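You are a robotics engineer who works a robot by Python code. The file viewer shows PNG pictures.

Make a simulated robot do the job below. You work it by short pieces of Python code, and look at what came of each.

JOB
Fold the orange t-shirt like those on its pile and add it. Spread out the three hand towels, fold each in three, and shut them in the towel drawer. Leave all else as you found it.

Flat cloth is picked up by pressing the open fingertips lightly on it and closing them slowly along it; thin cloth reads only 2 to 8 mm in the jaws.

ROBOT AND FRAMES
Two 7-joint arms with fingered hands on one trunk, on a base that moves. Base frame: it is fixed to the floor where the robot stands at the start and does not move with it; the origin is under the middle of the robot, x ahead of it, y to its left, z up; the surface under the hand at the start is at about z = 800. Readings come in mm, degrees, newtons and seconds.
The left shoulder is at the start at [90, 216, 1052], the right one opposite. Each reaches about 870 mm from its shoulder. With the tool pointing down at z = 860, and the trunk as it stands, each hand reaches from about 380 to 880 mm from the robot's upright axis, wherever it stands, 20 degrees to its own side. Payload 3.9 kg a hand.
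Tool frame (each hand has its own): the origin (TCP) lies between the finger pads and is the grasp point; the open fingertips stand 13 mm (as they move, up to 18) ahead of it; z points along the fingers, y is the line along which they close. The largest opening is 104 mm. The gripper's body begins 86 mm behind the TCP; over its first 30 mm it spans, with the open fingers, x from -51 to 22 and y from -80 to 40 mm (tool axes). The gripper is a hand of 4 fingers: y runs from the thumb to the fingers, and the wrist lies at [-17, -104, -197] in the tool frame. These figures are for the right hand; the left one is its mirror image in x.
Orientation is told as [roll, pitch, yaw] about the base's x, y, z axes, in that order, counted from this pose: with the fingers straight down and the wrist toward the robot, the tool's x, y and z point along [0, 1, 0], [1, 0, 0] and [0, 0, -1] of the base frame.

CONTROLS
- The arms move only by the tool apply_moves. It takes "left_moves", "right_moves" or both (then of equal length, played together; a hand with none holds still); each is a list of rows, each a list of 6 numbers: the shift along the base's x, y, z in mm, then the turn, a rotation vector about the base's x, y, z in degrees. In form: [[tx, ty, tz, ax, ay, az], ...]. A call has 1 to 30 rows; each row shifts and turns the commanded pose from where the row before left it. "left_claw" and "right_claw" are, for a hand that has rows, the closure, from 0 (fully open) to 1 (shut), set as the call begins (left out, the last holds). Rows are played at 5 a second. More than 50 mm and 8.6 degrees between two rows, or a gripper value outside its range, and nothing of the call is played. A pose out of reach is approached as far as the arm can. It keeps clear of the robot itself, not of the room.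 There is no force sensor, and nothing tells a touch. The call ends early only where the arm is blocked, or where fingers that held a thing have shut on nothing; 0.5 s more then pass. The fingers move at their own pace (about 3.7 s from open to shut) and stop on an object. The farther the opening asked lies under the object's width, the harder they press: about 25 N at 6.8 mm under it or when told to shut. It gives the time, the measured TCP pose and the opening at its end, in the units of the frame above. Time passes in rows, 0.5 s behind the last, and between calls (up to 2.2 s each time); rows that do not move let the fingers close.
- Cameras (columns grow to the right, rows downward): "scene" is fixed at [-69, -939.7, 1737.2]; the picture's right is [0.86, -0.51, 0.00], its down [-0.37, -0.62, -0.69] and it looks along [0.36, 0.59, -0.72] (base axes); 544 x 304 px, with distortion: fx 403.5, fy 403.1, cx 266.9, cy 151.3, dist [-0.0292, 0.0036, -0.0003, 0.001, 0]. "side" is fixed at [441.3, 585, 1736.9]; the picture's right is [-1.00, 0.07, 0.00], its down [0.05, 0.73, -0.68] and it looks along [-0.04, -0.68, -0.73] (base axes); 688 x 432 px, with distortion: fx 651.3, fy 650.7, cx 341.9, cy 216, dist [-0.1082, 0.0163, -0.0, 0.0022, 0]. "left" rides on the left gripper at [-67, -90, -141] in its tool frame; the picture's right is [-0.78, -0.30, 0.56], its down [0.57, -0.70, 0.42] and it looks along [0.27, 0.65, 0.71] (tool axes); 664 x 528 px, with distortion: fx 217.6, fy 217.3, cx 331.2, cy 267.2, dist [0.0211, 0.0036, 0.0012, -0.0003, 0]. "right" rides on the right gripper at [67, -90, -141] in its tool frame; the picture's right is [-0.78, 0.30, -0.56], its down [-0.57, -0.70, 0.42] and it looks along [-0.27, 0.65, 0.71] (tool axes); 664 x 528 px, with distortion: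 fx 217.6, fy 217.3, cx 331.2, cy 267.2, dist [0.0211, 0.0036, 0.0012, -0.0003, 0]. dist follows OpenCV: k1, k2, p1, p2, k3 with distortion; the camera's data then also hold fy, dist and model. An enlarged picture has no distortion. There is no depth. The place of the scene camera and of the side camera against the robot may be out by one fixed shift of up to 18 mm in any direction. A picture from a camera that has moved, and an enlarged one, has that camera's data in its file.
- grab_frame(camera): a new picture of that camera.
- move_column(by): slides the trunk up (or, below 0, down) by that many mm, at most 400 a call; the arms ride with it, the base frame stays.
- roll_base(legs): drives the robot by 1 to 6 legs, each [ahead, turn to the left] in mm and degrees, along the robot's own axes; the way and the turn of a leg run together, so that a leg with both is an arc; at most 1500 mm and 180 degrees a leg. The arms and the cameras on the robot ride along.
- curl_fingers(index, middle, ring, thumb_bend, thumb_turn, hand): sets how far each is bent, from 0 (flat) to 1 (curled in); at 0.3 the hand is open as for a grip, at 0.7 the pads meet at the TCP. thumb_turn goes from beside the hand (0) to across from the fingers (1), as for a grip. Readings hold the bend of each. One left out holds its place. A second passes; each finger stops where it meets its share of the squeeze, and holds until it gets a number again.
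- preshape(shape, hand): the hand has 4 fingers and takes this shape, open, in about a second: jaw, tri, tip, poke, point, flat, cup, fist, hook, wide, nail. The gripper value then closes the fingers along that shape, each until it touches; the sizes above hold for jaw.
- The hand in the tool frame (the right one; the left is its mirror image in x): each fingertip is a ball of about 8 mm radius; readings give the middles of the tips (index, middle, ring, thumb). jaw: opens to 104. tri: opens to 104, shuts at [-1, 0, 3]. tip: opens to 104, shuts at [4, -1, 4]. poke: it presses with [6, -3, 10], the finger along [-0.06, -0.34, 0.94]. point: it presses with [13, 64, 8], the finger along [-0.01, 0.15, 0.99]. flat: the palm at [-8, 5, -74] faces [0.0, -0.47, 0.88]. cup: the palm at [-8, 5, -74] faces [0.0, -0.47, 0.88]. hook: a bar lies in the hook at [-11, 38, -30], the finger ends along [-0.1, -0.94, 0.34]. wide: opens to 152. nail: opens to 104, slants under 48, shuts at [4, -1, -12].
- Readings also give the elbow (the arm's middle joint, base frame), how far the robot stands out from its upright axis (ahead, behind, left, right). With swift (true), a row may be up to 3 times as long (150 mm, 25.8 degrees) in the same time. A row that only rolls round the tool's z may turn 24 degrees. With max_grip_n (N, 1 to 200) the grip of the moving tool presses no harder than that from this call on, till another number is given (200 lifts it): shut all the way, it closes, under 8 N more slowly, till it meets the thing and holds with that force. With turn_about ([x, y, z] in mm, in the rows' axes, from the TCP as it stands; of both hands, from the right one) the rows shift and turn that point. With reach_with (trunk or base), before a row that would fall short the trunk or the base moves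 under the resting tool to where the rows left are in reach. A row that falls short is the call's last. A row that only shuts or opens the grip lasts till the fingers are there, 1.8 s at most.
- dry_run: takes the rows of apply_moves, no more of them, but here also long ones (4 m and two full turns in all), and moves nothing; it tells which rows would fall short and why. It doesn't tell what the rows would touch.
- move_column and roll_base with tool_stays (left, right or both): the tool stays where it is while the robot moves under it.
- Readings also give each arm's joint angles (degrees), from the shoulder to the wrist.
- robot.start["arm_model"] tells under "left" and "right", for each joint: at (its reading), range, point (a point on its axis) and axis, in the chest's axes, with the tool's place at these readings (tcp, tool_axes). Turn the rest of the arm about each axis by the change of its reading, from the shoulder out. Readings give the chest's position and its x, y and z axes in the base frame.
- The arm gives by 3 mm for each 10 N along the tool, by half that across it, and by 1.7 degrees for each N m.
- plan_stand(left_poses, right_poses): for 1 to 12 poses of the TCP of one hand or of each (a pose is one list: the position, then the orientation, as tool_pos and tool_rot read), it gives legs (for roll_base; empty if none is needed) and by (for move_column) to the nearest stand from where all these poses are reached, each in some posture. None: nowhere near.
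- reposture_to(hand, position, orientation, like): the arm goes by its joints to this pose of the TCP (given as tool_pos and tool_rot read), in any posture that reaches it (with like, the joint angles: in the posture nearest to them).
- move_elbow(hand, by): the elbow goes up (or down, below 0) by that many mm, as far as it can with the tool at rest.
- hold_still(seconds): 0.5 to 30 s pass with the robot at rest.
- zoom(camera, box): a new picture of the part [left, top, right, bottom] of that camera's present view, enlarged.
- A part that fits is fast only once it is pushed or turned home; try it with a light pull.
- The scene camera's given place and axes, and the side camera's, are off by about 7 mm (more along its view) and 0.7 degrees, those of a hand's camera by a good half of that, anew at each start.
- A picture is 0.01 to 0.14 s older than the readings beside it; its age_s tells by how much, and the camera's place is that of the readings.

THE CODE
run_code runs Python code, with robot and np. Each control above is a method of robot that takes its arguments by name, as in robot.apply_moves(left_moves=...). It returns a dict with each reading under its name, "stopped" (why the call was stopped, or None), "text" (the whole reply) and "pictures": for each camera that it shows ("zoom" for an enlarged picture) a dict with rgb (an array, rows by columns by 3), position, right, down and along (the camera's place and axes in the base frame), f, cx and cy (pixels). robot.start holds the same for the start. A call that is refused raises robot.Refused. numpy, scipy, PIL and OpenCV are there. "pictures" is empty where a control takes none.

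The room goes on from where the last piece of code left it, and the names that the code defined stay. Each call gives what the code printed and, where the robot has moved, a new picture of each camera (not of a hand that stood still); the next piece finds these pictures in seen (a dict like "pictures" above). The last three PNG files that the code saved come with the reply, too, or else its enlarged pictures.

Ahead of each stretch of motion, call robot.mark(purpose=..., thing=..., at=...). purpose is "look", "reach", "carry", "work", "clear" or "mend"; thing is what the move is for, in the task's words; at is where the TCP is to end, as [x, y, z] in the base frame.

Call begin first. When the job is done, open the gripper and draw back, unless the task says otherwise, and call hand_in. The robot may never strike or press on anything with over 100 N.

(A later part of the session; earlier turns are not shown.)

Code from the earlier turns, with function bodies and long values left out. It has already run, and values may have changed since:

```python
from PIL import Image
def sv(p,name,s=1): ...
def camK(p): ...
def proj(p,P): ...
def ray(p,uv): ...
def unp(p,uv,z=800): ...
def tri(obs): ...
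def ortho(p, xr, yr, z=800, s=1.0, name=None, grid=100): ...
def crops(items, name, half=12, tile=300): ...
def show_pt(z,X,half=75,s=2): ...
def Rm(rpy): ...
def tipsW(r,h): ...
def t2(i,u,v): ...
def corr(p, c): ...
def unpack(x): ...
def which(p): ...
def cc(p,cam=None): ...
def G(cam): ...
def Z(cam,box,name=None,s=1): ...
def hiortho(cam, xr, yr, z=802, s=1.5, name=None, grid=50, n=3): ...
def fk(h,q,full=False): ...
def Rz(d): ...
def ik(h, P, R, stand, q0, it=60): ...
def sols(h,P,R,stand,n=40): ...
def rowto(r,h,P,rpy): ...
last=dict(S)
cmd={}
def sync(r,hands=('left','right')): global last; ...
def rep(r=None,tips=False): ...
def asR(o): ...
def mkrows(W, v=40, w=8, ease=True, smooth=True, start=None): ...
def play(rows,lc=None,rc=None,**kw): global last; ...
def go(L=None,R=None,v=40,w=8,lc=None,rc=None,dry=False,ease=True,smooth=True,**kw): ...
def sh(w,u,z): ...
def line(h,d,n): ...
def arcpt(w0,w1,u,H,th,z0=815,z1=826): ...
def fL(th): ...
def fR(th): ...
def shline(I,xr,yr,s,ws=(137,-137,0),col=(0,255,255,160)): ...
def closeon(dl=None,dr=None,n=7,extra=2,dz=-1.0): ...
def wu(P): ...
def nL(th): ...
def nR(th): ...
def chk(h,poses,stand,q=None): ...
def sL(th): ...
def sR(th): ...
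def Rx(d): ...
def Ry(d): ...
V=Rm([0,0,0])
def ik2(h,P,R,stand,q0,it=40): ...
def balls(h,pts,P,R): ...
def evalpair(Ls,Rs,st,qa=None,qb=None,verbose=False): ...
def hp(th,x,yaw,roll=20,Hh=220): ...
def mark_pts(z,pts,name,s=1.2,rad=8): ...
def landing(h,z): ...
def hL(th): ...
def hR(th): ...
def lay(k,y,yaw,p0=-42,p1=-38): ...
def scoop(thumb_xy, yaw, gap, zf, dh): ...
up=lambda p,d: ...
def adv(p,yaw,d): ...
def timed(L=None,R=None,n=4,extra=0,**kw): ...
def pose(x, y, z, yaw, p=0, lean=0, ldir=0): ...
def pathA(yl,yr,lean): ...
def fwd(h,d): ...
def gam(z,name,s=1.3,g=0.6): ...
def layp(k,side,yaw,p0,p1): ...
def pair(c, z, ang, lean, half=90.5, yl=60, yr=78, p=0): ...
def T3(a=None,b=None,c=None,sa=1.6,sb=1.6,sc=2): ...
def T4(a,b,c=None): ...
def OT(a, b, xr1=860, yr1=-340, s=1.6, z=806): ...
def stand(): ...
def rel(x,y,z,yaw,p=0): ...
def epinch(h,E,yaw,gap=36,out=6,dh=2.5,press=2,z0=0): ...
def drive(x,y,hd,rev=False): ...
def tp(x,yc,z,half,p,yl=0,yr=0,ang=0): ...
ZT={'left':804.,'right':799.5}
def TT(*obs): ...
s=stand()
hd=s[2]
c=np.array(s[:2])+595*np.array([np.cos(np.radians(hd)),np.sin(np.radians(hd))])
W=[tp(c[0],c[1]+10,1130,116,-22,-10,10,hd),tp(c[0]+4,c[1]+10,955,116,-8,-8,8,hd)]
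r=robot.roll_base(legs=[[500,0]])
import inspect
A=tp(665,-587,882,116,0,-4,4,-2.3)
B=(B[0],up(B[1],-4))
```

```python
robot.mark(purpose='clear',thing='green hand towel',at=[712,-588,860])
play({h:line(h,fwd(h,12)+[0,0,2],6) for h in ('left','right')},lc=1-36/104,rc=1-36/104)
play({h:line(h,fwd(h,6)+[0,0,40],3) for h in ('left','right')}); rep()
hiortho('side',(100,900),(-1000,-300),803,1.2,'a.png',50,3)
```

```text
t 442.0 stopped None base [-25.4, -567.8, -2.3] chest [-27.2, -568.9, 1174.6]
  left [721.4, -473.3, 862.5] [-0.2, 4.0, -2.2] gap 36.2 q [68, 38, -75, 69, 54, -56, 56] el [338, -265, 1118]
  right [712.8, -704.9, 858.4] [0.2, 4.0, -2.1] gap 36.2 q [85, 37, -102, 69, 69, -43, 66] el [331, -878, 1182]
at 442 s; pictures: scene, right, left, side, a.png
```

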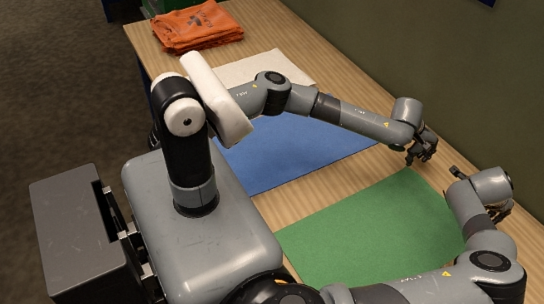

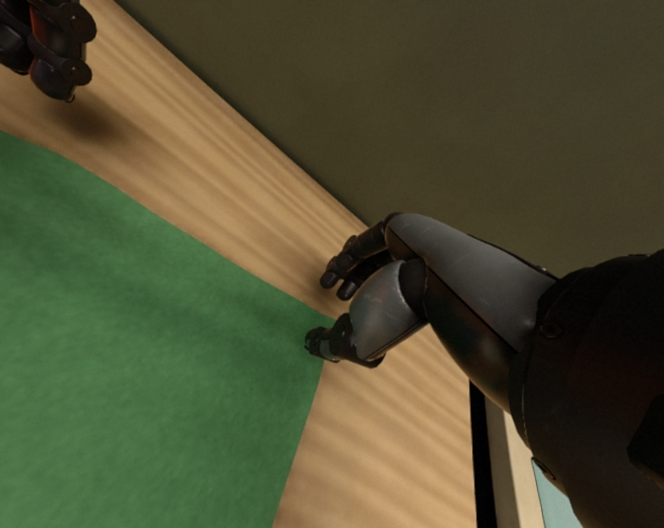

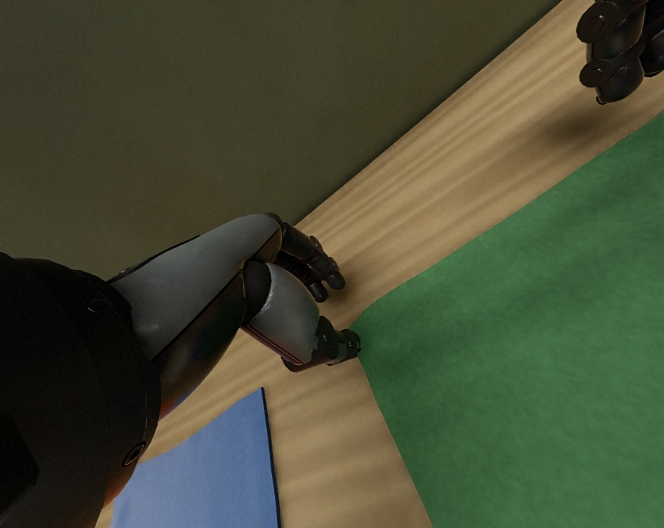

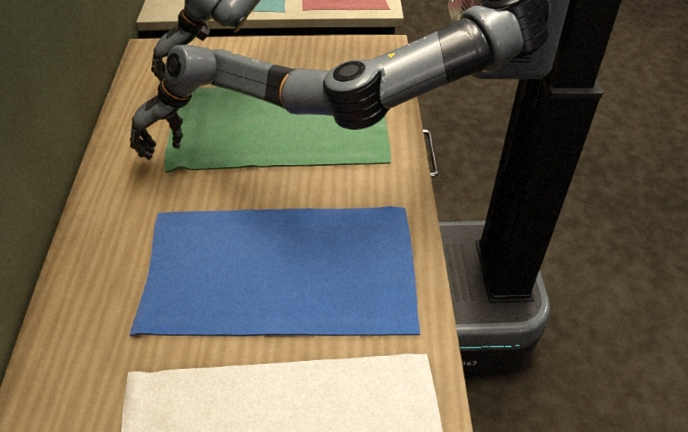

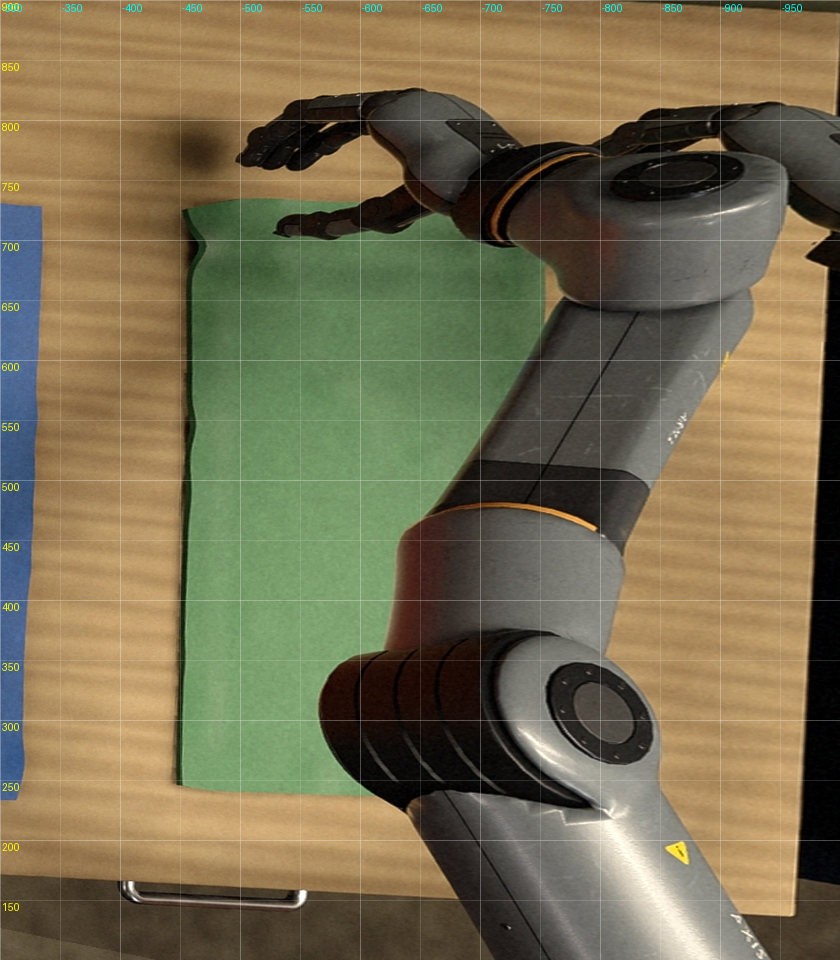

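```python
pl=G('left');pr=G('right')
def brt(I,g=0.6): return Image.fromarray((255*(np.asarray(I)/255.)**g).astype(np.uint8))
a=ortho(pl,(560,800),(-640,-380),803,2.5,None,50); b=ortho(pr,(560,800),(-800,-540),799,2.5,None,50)
print(type(a))
a=a if isinstance(a,Image.Image) else Image.fromarray(a); b=b if isinstance(b,Image.Image) else Image.fromarray(b)
I=Image.new('RGB',(a.width+b.width,a.height)); I.paste(a,(0,0)); I.paste(b,(a.width,0)); brt(I).save('a.png')
hiortho('scene',(150,800),(-850,-380),803,1.4,'b.png',50,3)
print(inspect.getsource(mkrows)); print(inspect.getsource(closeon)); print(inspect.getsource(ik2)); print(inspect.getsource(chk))
```

```text
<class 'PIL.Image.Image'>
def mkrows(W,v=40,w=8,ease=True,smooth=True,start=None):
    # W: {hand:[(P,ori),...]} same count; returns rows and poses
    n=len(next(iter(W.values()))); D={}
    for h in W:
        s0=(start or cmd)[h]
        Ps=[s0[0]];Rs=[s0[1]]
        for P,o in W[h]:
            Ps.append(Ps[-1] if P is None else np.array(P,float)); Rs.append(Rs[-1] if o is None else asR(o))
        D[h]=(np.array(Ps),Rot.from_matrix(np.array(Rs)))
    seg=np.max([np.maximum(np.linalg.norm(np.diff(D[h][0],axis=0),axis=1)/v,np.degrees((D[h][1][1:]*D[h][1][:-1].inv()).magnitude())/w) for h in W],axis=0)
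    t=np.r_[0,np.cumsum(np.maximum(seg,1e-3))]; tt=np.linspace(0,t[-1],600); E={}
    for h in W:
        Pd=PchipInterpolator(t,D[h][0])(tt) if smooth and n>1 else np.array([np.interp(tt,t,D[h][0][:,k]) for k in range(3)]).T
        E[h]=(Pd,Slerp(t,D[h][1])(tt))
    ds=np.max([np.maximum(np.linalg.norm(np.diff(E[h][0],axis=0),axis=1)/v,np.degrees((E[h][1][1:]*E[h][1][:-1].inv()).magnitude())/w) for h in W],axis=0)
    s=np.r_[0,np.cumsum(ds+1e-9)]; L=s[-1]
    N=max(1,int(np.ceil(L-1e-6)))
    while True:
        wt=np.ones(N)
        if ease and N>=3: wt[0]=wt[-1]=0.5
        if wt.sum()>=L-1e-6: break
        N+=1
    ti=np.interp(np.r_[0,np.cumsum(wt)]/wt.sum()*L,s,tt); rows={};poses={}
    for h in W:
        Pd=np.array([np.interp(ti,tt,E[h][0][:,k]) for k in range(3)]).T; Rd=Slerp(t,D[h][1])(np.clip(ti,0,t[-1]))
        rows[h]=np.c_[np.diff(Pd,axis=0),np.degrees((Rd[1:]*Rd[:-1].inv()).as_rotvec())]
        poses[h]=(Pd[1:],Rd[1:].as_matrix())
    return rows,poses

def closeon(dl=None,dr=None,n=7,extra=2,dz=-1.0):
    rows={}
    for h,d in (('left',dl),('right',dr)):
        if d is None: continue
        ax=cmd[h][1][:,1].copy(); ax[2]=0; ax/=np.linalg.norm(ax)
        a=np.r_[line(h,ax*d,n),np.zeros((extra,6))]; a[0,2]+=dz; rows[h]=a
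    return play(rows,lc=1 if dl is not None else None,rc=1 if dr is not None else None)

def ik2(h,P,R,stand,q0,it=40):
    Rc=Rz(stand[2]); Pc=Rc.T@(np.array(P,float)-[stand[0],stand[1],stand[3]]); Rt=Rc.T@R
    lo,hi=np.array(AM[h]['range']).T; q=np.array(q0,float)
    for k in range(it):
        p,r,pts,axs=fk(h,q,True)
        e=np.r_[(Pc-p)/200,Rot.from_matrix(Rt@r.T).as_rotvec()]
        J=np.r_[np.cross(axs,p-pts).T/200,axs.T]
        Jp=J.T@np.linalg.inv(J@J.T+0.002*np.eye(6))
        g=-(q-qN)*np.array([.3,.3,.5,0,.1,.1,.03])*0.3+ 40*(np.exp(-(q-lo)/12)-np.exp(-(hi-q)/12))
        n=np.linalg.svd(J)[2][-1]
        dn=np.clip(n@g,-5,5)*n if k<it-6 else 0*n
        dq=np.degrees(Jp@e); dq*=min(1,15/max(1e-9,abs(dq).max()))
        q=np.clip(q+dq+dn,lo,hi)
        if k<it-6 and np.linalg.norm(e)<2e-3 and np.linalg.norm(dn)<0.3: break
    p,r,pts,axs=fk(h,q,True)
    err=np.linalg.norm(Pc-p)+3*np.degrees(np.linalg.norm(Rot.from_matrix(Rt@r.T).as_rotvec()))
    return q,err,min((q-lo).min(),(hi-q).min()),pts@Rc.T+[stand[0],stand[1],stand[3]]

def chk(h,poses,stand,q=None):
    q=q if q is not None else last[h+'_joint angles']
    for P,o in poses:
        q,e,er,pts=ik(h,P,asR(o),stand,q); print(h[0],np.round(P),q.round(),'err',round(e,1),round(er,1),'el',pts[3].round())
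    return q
at 442 s; pictures: a.png, b.png
```

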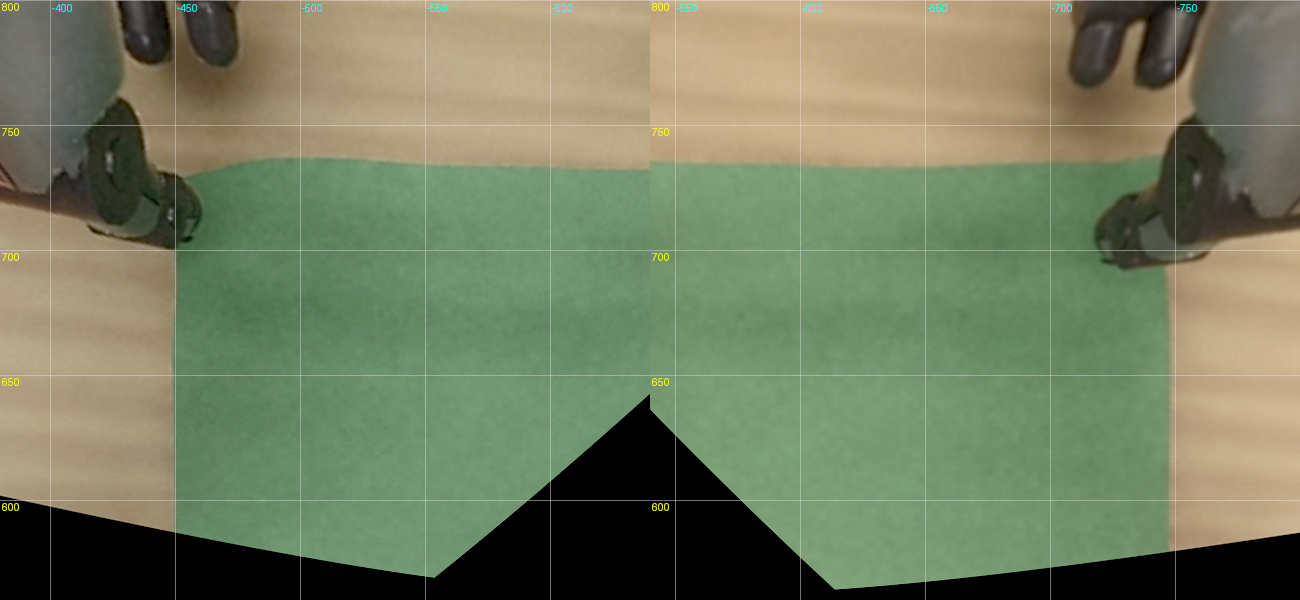

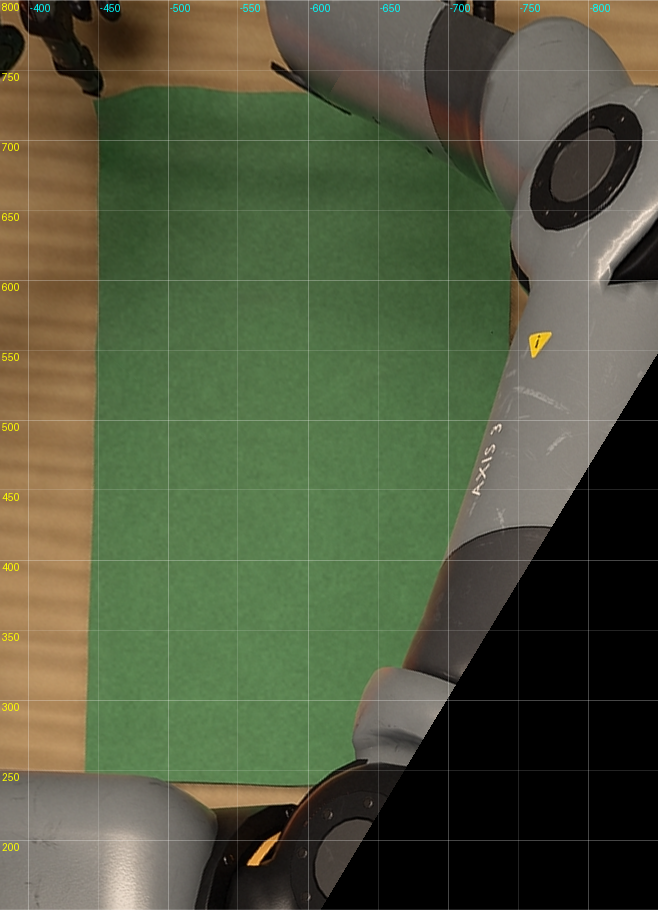

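```python
L0=epinch('left',(736,-483),-1.2,out=8); R0=epinch('right',(735,-714),-1.2,out=8)
print(L0[0],R0[0])
robot.mark(purpose='reach',thing='green hand towel: far edge',at=np.round(L0[0]).tolist())
go(L=[up(L0,14),L0],R=[up(R0,14),R0],v=16); rep()
print({h:np.round(np.array(last[h+'_tool_pos'])-cmd[h][0],1) for h in ('left','right')} if 'left_tool_pos' in last else list(last.keys()))
```

```text
[ 718.07 -482.62  814.85] [ 717.07 -713.62  810.35]
t 443.5 stopped None base [-25.4, -567.8, -2.3] chest [-28.6, -569.0, 1175.8]
  left [716.7, -483.5, 817.8] [0.0, 1.6, -1.4] gap 36.5 q [65, 35, -78, 66, 46, -51, 62] el [335, -274, 1097]
  right [715.5, -713.8, 813.4] [0.0, 1.6, -1.2] gap 36.2 q [79, 34, -103, 64, 62, -38, 69] el [329, -875, 1152]
{'left': array([-1.4, -0.9,  3. ]), 'right': array([-1.6, -0.2,  3.1])}
at 443 s; pictures: scene, right, left, side
```

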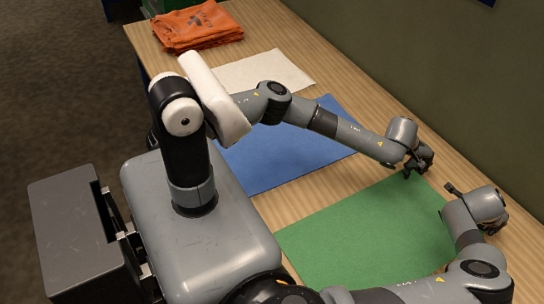

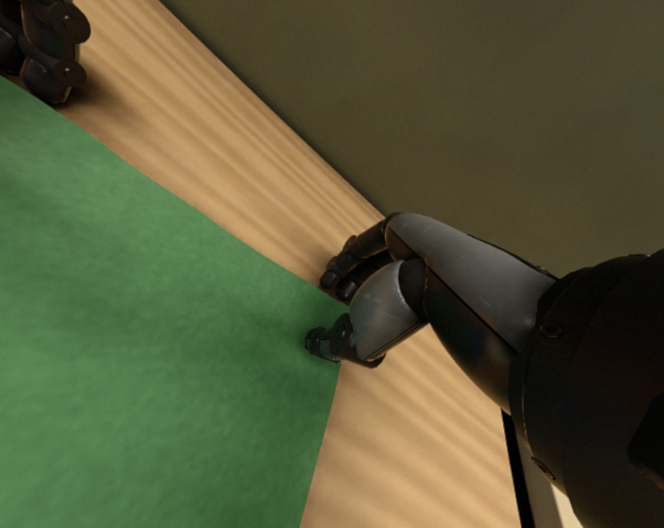

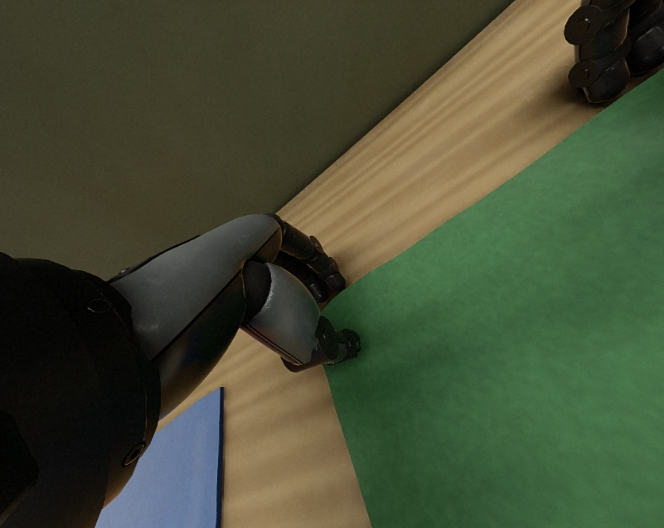

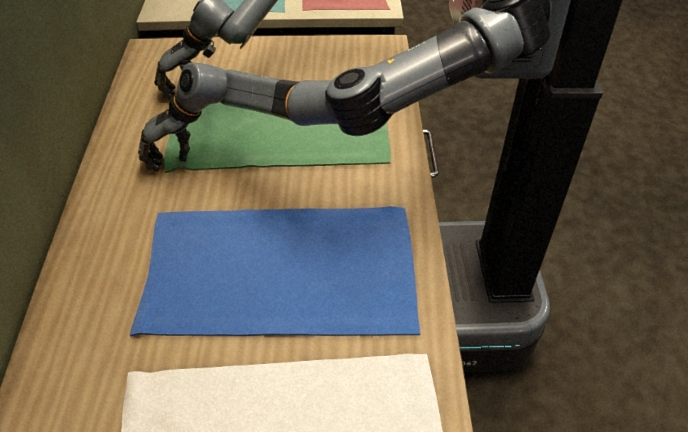

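```python
closeon(-8,-8,n=6,extra=2,dz=0)
robot.mark(purpose='work',thing='green hand towel: first fold',at=[440,-593,820])
def shiftp(h,d,ang=0): return (cmd[h][0]+Rz(ang)@np.array(d,float),cmd[h][1])
G0={h:cmd[h] for h in cmd}
go(L=[shiftp('left',(-22,0,55),-1.2)],R=[shiftp('right',(-22,0,55),-1.2)],v=22); rep()
# evaluate the rest
st=stand()
Ls=[(G0['left'][0]+Rz(-1.2)@np.array(d,float),G0['left'][1]) for d in [(-130,0,110),(-220,0,60),(-270,0,8)]]
Rs=[(G0['right'][0]+Rz(-1.2)@np.array(d,float),G0['right'][1]) for d in [(-130,0,110),(-220,0,60),(-270,0,8)]]
print(st); evalpair(Ls,Rs,st,last['left_joint angles'],last['right_joint angles'],True)
Z('side',[100,60,420,240],'a.png')
```

```text
t 447.0 stopped None base [-25.4, -567.8, -2.3] chest [-27.1, -568.9, 1175.3]
  left [687.1, -481.8, 870.4] [0.1, 1.3, -1.3] gap 0.0 q [66, 44, -76, 83, 46, -58, 67] el [326, -233, 1121]
  right [686.3, -713.1, 865.6] [0.0, 1.4, -1.2] gap 0.0 q [85, 45, -103, 82, 58, -43, 75] el [317, -914, 1195]
(-25.4, -567.8, -2.3, 1175.3)
 L [ 580 -480  925] [ 55  55 -62 114  40 -76  73] e0 elz1107 | R [ 579 -711  920] [ 54  55 -61 112  40 -74  69] e0 elz1105 | m30 clr37
 L [ 490 -478  875] [ 42  59 -64 128  27 -79  81] e0 elz1074 | R [ 489 -709  870] [ 41  60 -63 127  27 -75  77] e0 elz1076 | m16 clr37
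 L [ 440 -477  823] [ 31  58 -67 131  14 -78  84] e0 elz1040 | R [ 439 -708  818] [ 31  60 -66 130  15 -74  81] e0 elz1047 | m13 clr37
at 447 s; pictures: scene, right, left, side, a.png
```

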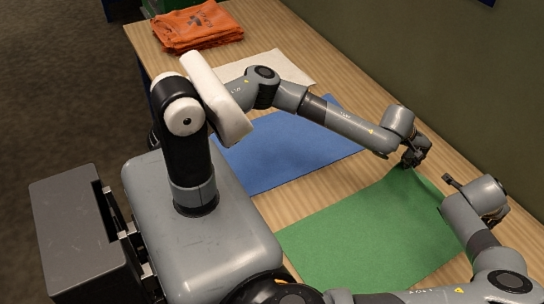

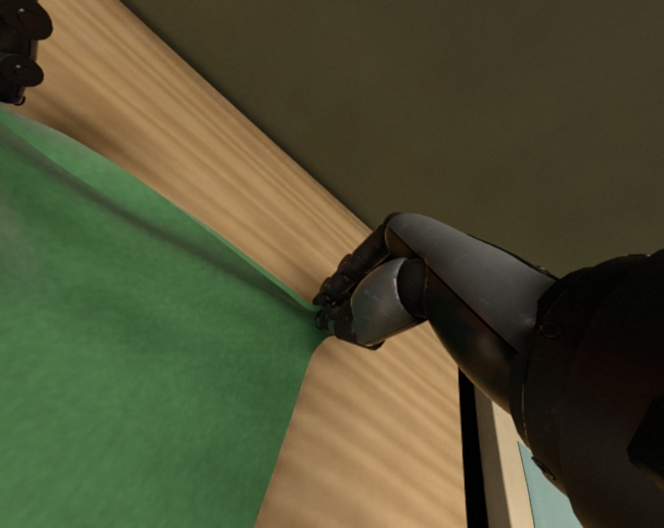

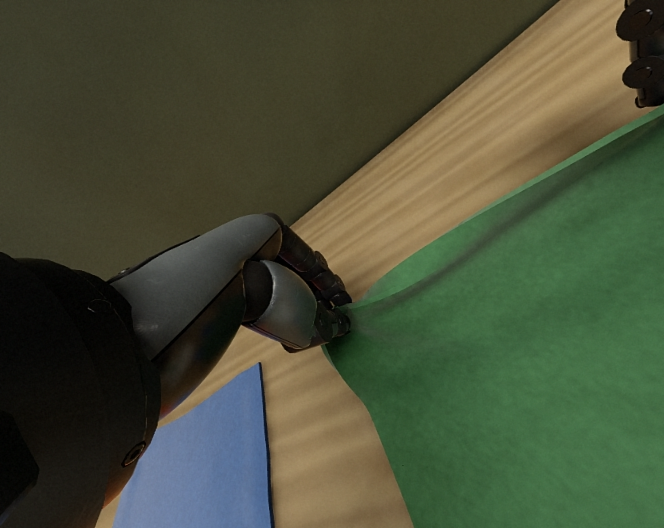

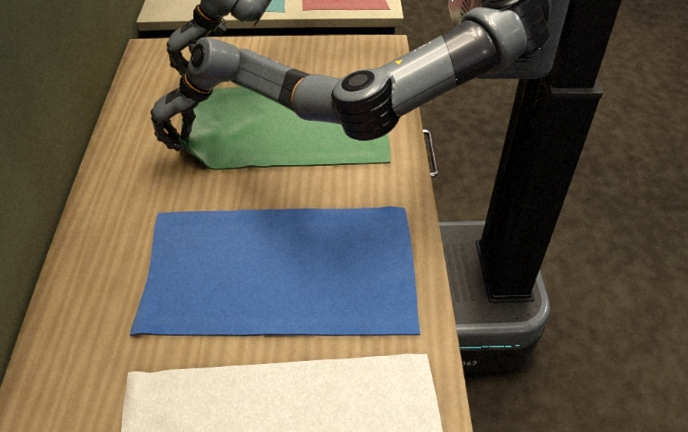

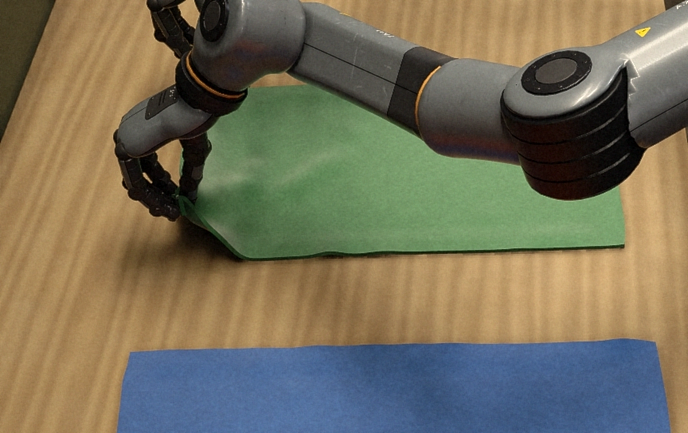

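```python
def foldpath(G0,ds,ang,pitch=None):
    W={}
    for h in ('left','right'):
        W[h]=[(G0[h][0]+Rz(ang)@np.array(d[:3],float),Rz(ang)@Ry(d[3] if len(d)>3 else 0)@Rz(-ang)@G0[h][1]) for d in ds]
    return W
W=foldpath(G0,[(-70,0,100,-4),(-130,0,112,-8),(-205,0,62,-8),(-248,0,13,-6)],-1.2)
go(L=W['left'],R=W['right'],v=28,dry=True)
go(L=W['left'],R=W['right'],v=28); rep()
hiortho('side',(150,800),(-850,-380),810,1.4,'a.png',50,3)
hiortho('scene',(150,800),(-850,-380),810,1.4,'b.png',50,3)
```

```text
12 rows: every row is in reach
left fingertips at the last pose, as now bent (base frame): [[467.0, -485.0, 825.0], [469.0, -467.0, 824.0], [463.0, -449.0, 828.0], [452.0, -476.0, 824.0]]
right fingertips at the last pose, as now bent (base frame): [[464.0, -702.0, 820.0], [464.0, -720.0, 821.0], [460.0, -737.0, 823.0], [452.0, -709.0, 821.0]]
t 449.8 stopped None base [-25.4, -567.8, -2.3] chest [-27.4, -568.9, 1174.8]
  left [461.0, -477.8, 828.2] [0.0, -4.8, -1.2] gap 0.0 q [46, 63, -83, 130, 10, -72, 97] el [238, -135, 1093]
  right [460.3, -708.6, 824.0] [0.0, -4.8, -1.3] gap 0.0 q [72, 66, -110, 129, 11, -62, 112] el [241, -1013, 1178]
at 450 s; pictures: scene, right, left, side, a.png, b.png
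```

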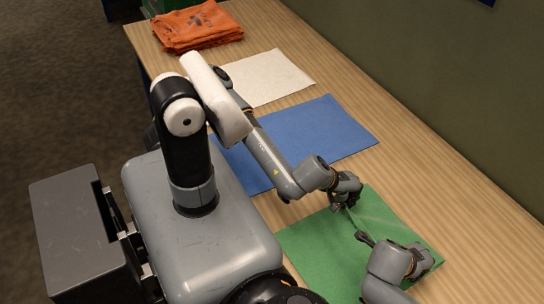

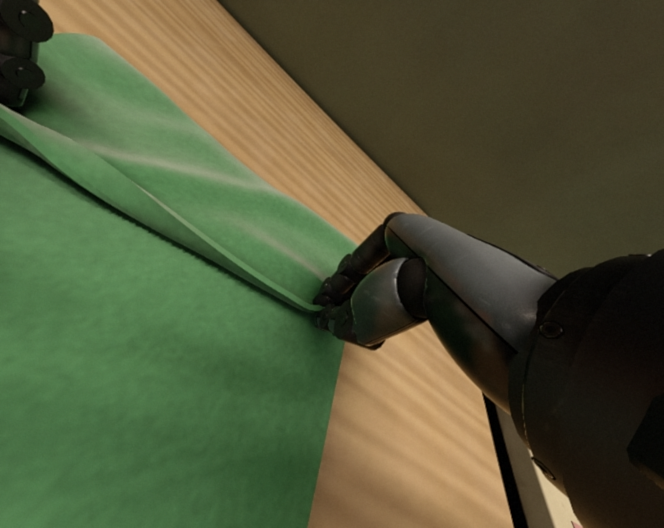

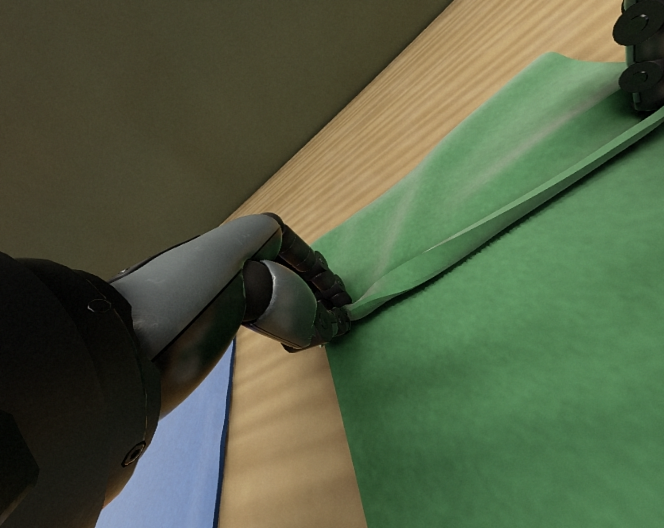

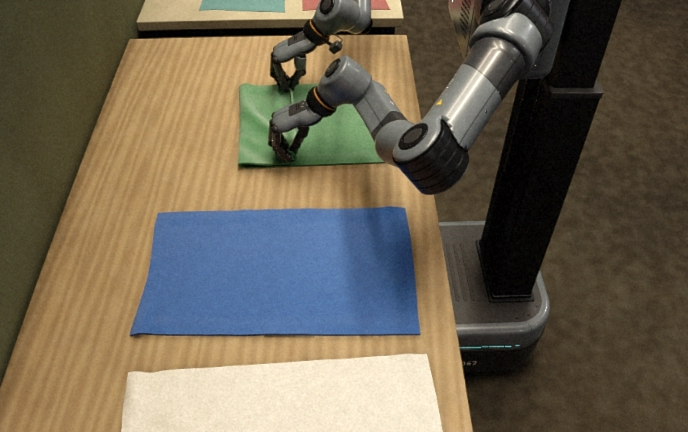

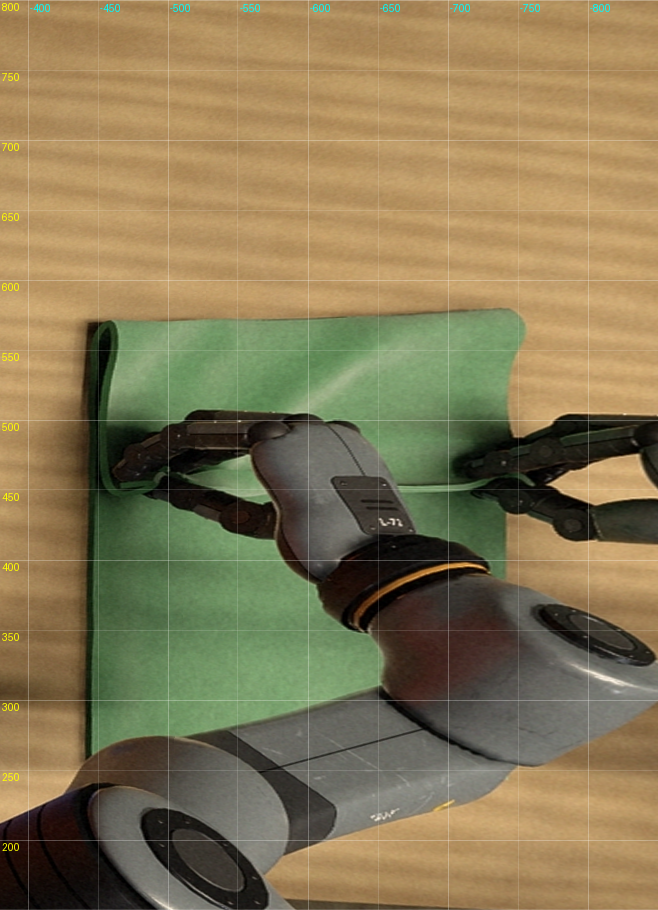

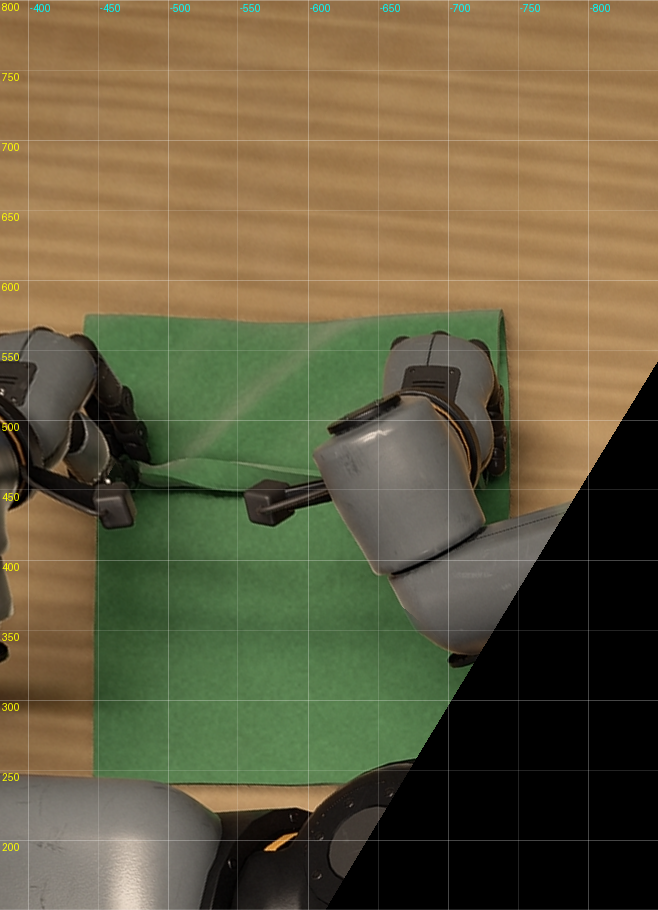

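```python
play({'left':line('left',[0,0,-3],2),'right':line('right',[-9,0,-3],2)})
robot.mark(purpose='clear',thing='green hand towel',at=[430,-593,880])
play({h:line(h,fwd(h,-16)+[0,0,3],6) for h in ('left','right')},lc=1-36/104,rc=1-36/104)
play({h:line(h,fwd(h,-8)+[0,0,55],3) for h in ('left','right')}); rep()
hiortho('side',(150,800),(-850,-380),810,1.4,'a.png',50,3)
hiortho('scene',(150,800),(-850,-380),810,1.4,'b.png',50,3)
```

```text
t 453.2 stopped None base [-25.4, -567.8, -2.3] chest [-27.5, -569.1, 1174.7]
  left [436.8, -476.4, 882.5] [0.0, -4.8, -1.2] gap 37.2 q [49, 69, -80, 141, 15, -78, 96] el [233, -122, 1118]
  right [426.9, -707.8, 878.4] [0.0, -4.8, -1.3] gap 35.5 q [76, 74, -109, 141, 15, -67, 109] el [219, -1029, 1206]
at 453 s; pictures: scene, right, left, side, a.png, b.png
```

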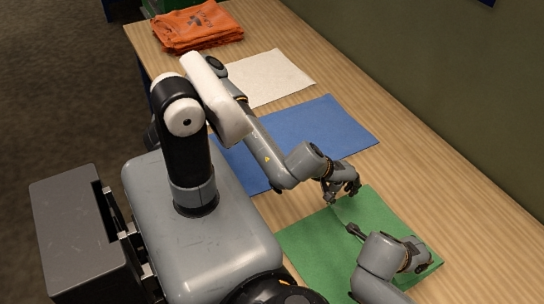

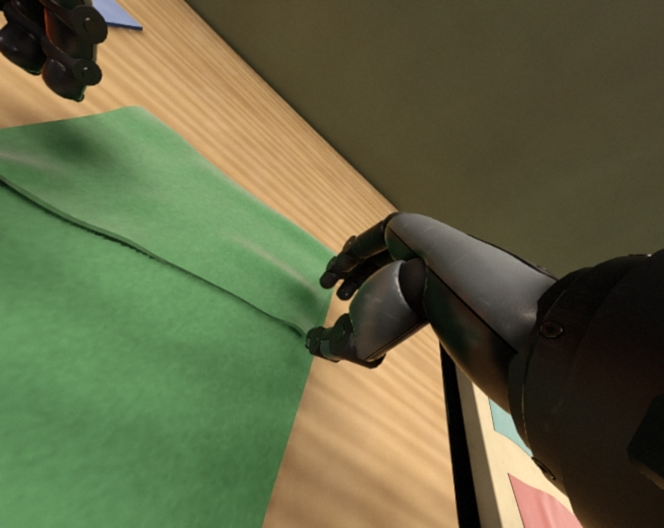

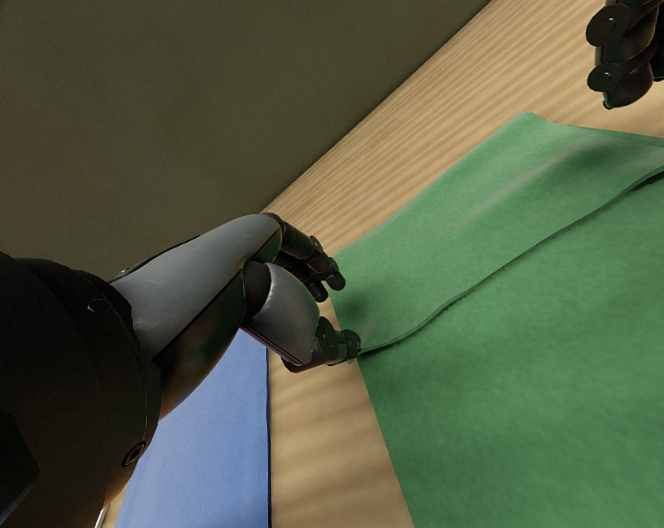

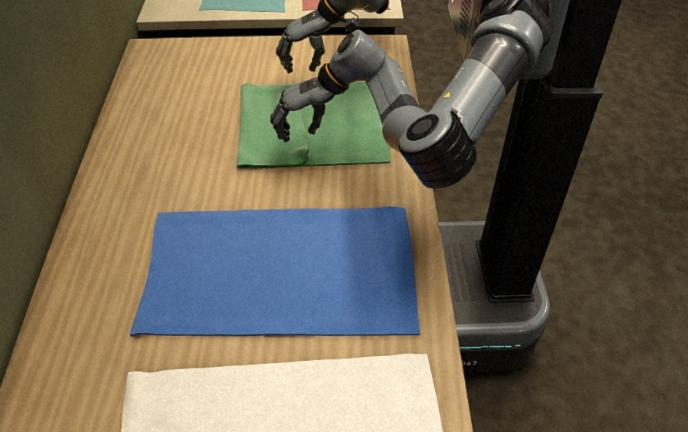

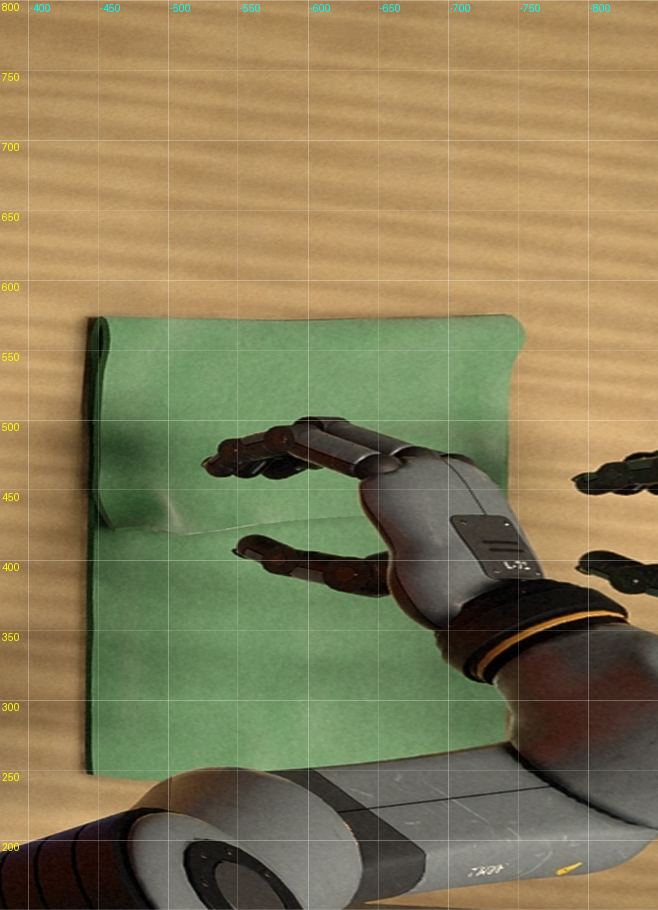

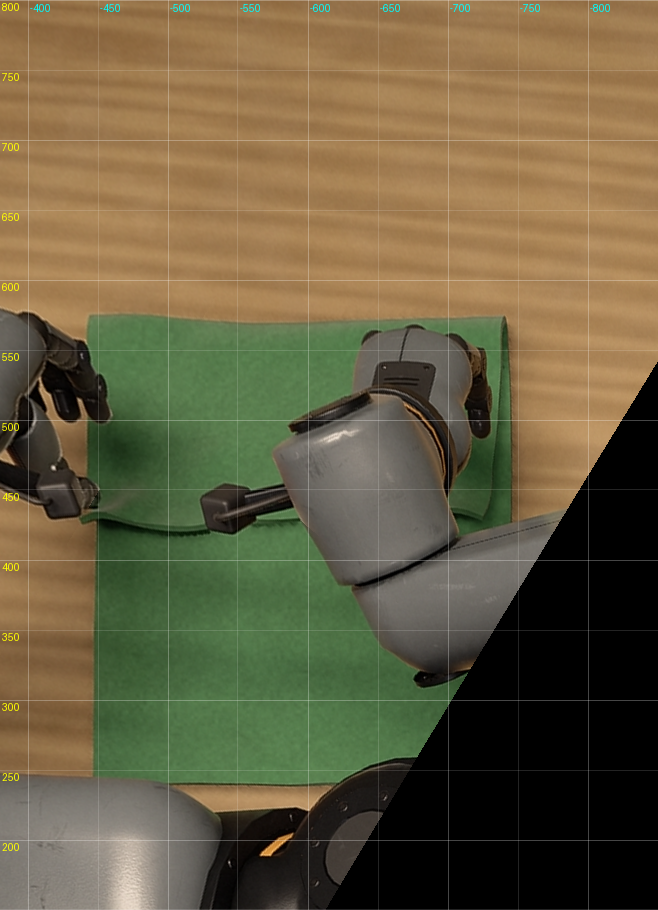

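```python
robot.mark(purpose='reach',thing='green hand towel: near edge',at=[258,-590,815])
r=robot.roll_base(legs=[[-195,0]]); sync(r); rep()
def handortho(xr,yl,yr,z=(803,799),s=2.5,name='a.png',g=0.6):
    a=ortho(G('left'),xr,yl,z[0],s,None,50); b=ortho(G('right'),xr,yr,z[1],s,None,50)
    I=Image.new('RGB',(a.width+b.width,a.height)); I.paste(a,(0,0)); I.paste(b,(a.width,0)); brt(I,g).save(name)
handortho((160,460),(-620,-380),(-800,-560),(807,803))
hiortho('scene',(100,700),(-850,-380),806,1.4,'b.png',50,3)
```

```text
Traceback (most recent call last):
  File "code188", line 2, in <module>
    r=robot.roll_base(legs=[[-195,0]]); sync(r); rep()
                                        ~~~~^^^
  File "code15", line 7, in sync
    for h in hands: cmd[h]=(np.array(r[h+'_tool_pos'],float),Rm(r[h+'_tool_rot']))
                                                             ~~^^^^^^^^^^^^^^^^^^
  File "code6", line 8, in Rm
    def Rm(rpy): return Rot.from_euler('xyz',rpy,degrees=True).as_matrix()@R0
                        ~~~~~~~~~~~~~~~~~~~~~~~~~~~~~~~~~~~~~~~~~~~~~~~~~~^~~
ValueError: setting an array element with a sequence. The requested array has an inhomogeneous shape after 2 dimensions. The detected shape was (2, 3) + inhomogeneous part.
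at 455 s; pictures: scene, right, left, side
```

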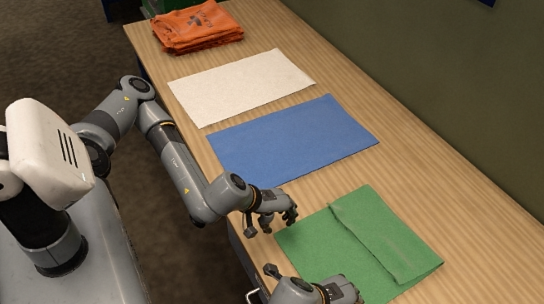

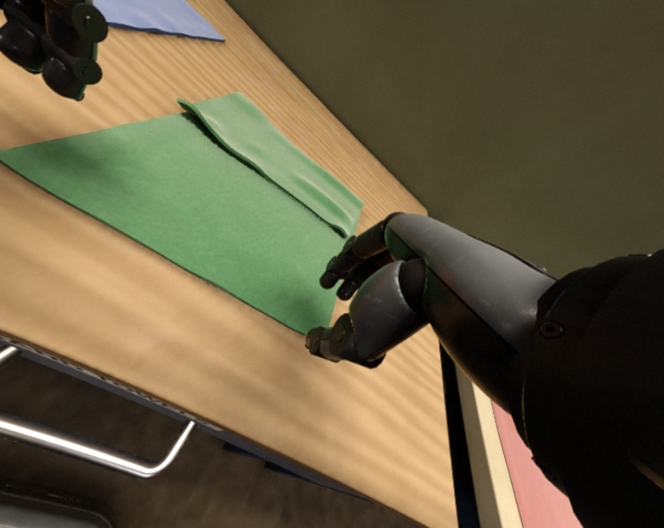

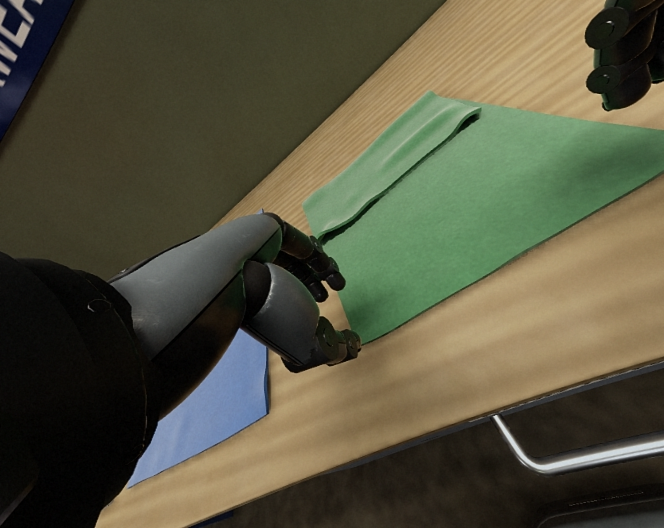

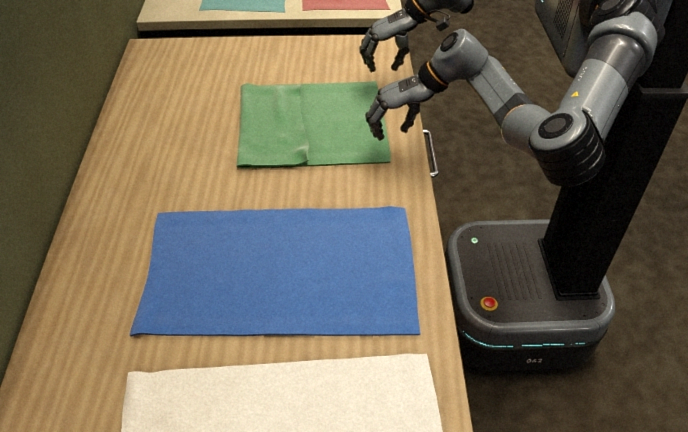

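```python
R0=np.array([[0,1,0],[1,0,0],[0,0,-1.]]); print(V)
sync(r); rep()
def handortho(xr,yl,yr,z=(803,799),s=2.5,name='a.png',g=0.6):
    a=ortho(G('left'),xr,yl,z[0],s,None,50); b=ortho(G('right'),xr,yr,z[1],s,None,50)
    I=Image.new('RGB',(a.width+b.width,a.height)); I.paste(a,(0,0)); I.paste(b,(a.width,0)); brt(I,g).save(name)
handortho((160,460),(-620,-380),(-800,-560),(807,803))
hiortho('scene',(100,700),(-850,-380),806,1.4,'b.png',50,3)
hiortho('side',(100,700),(-850,-380),806,1.4,'c.png',50,3)
```

```text
[[ 0.  1.  0.]
 [ 1.  0.  0.]
 [ 0.  0. -1.]]
t 455.3 stopped None base [-219.7, -561.8, -2.7] chest [-219.7, -561.2, 1174.4]
  left [243.8, -468.1, 883.0] [0.0, -4.6, -1.1] gap 37.2 q [49, 68, -80, 141, 16, -78, 96] el [39, -113, 1119]
  right [234.6, -699.2, 878.0] [0.0, -4.7, -1.2] gap 35.5 q [76, 74, -109, 141, 15, -67, 109] el [26, -1021, 1206]
at 455 s; pictures: a.png, b.png, c.png
```

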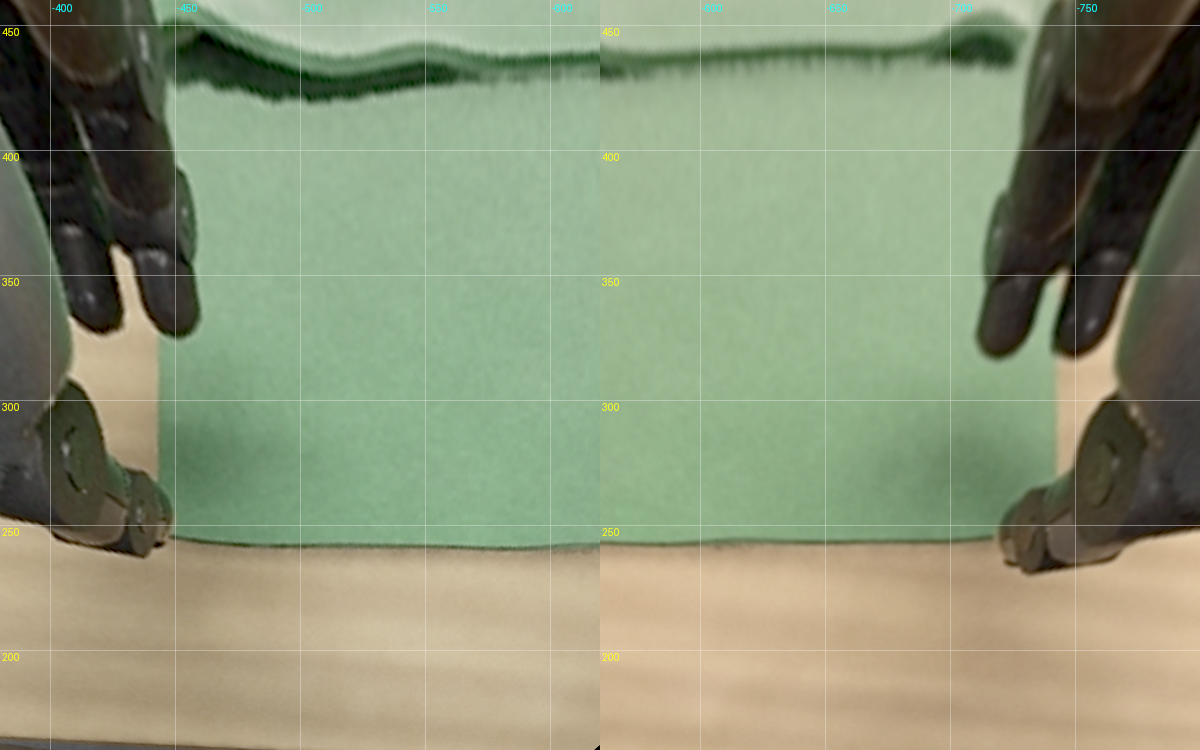

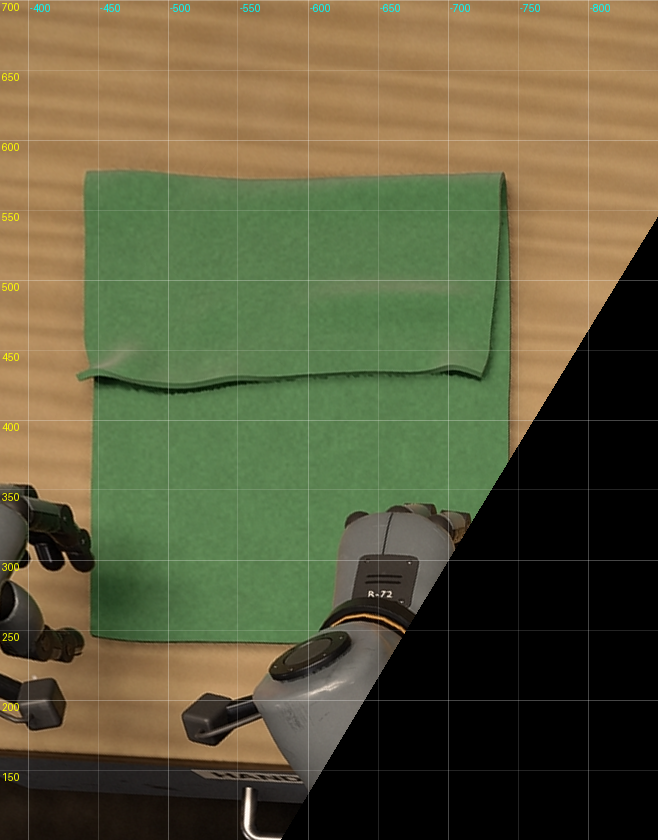

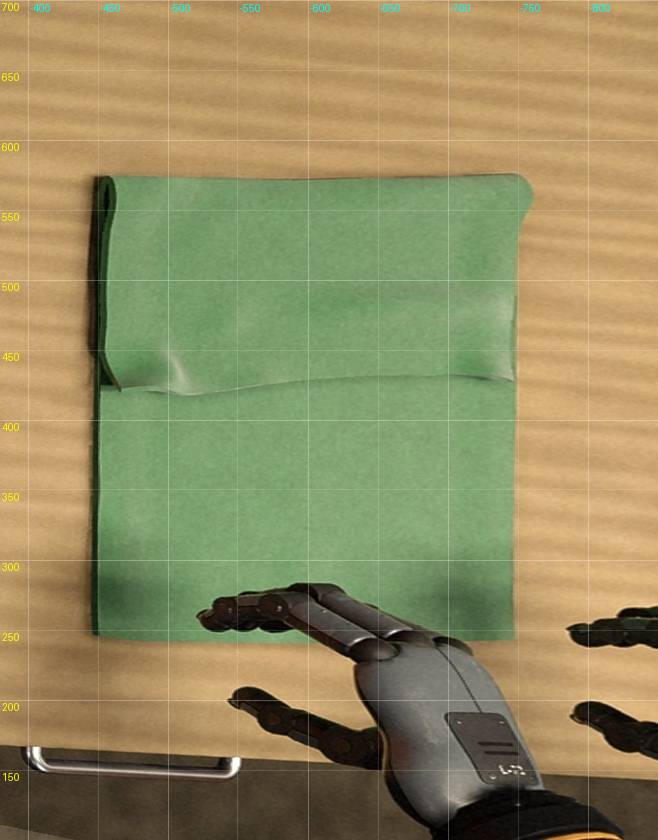

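```python
def npinch(h,E,yaw,gap=36,out=8,dh=2.5,press=2,z0=0):
    return scoop(adv(E,yaw,-out),yaw,gap,ZT[h]+z0+8-press+dh,-dh)
def dev(): print({h:np.round(np.array(last[h+'_tool_pos'])-cmd[h][0],1) for h in ('left','right')})
PL=npinch('left',(243,-479),0,out=10); PR=npinch('right',(243,-709),0,out=10)
print(PL[0],PR[0])
go(L=[up(PL,16),PL],R=[up(PR,16),PR],v=20); rep(); dev()
```

```text
[ 258.72 -479.    814.84] [ 258.72 -709.    810.34]
t 456.7 stopped None base [-219.7, -561.8, -2.7] chest [-222.0, -561.0, 1173.9]
  left [257.7, -479.6, 817.3] [-0.2, -4.4, 0.0] gap 37.0 q [46, 60, -84, 129, 8, -75, 98] el [48, -135, 1080]
  right [258.2, -708.9, 813.0] [0.0, -4.4, 0.1] gap 35.8 q [71, 68, -111, 129, 8, -60, 111] el [40, -1011, 1174]
{'left': array([-1. , -0.6,  2.5]), 'right': array([-0.5,  0.1,  2.7])}
at 457 s; pictures: scene, right, left, side
```

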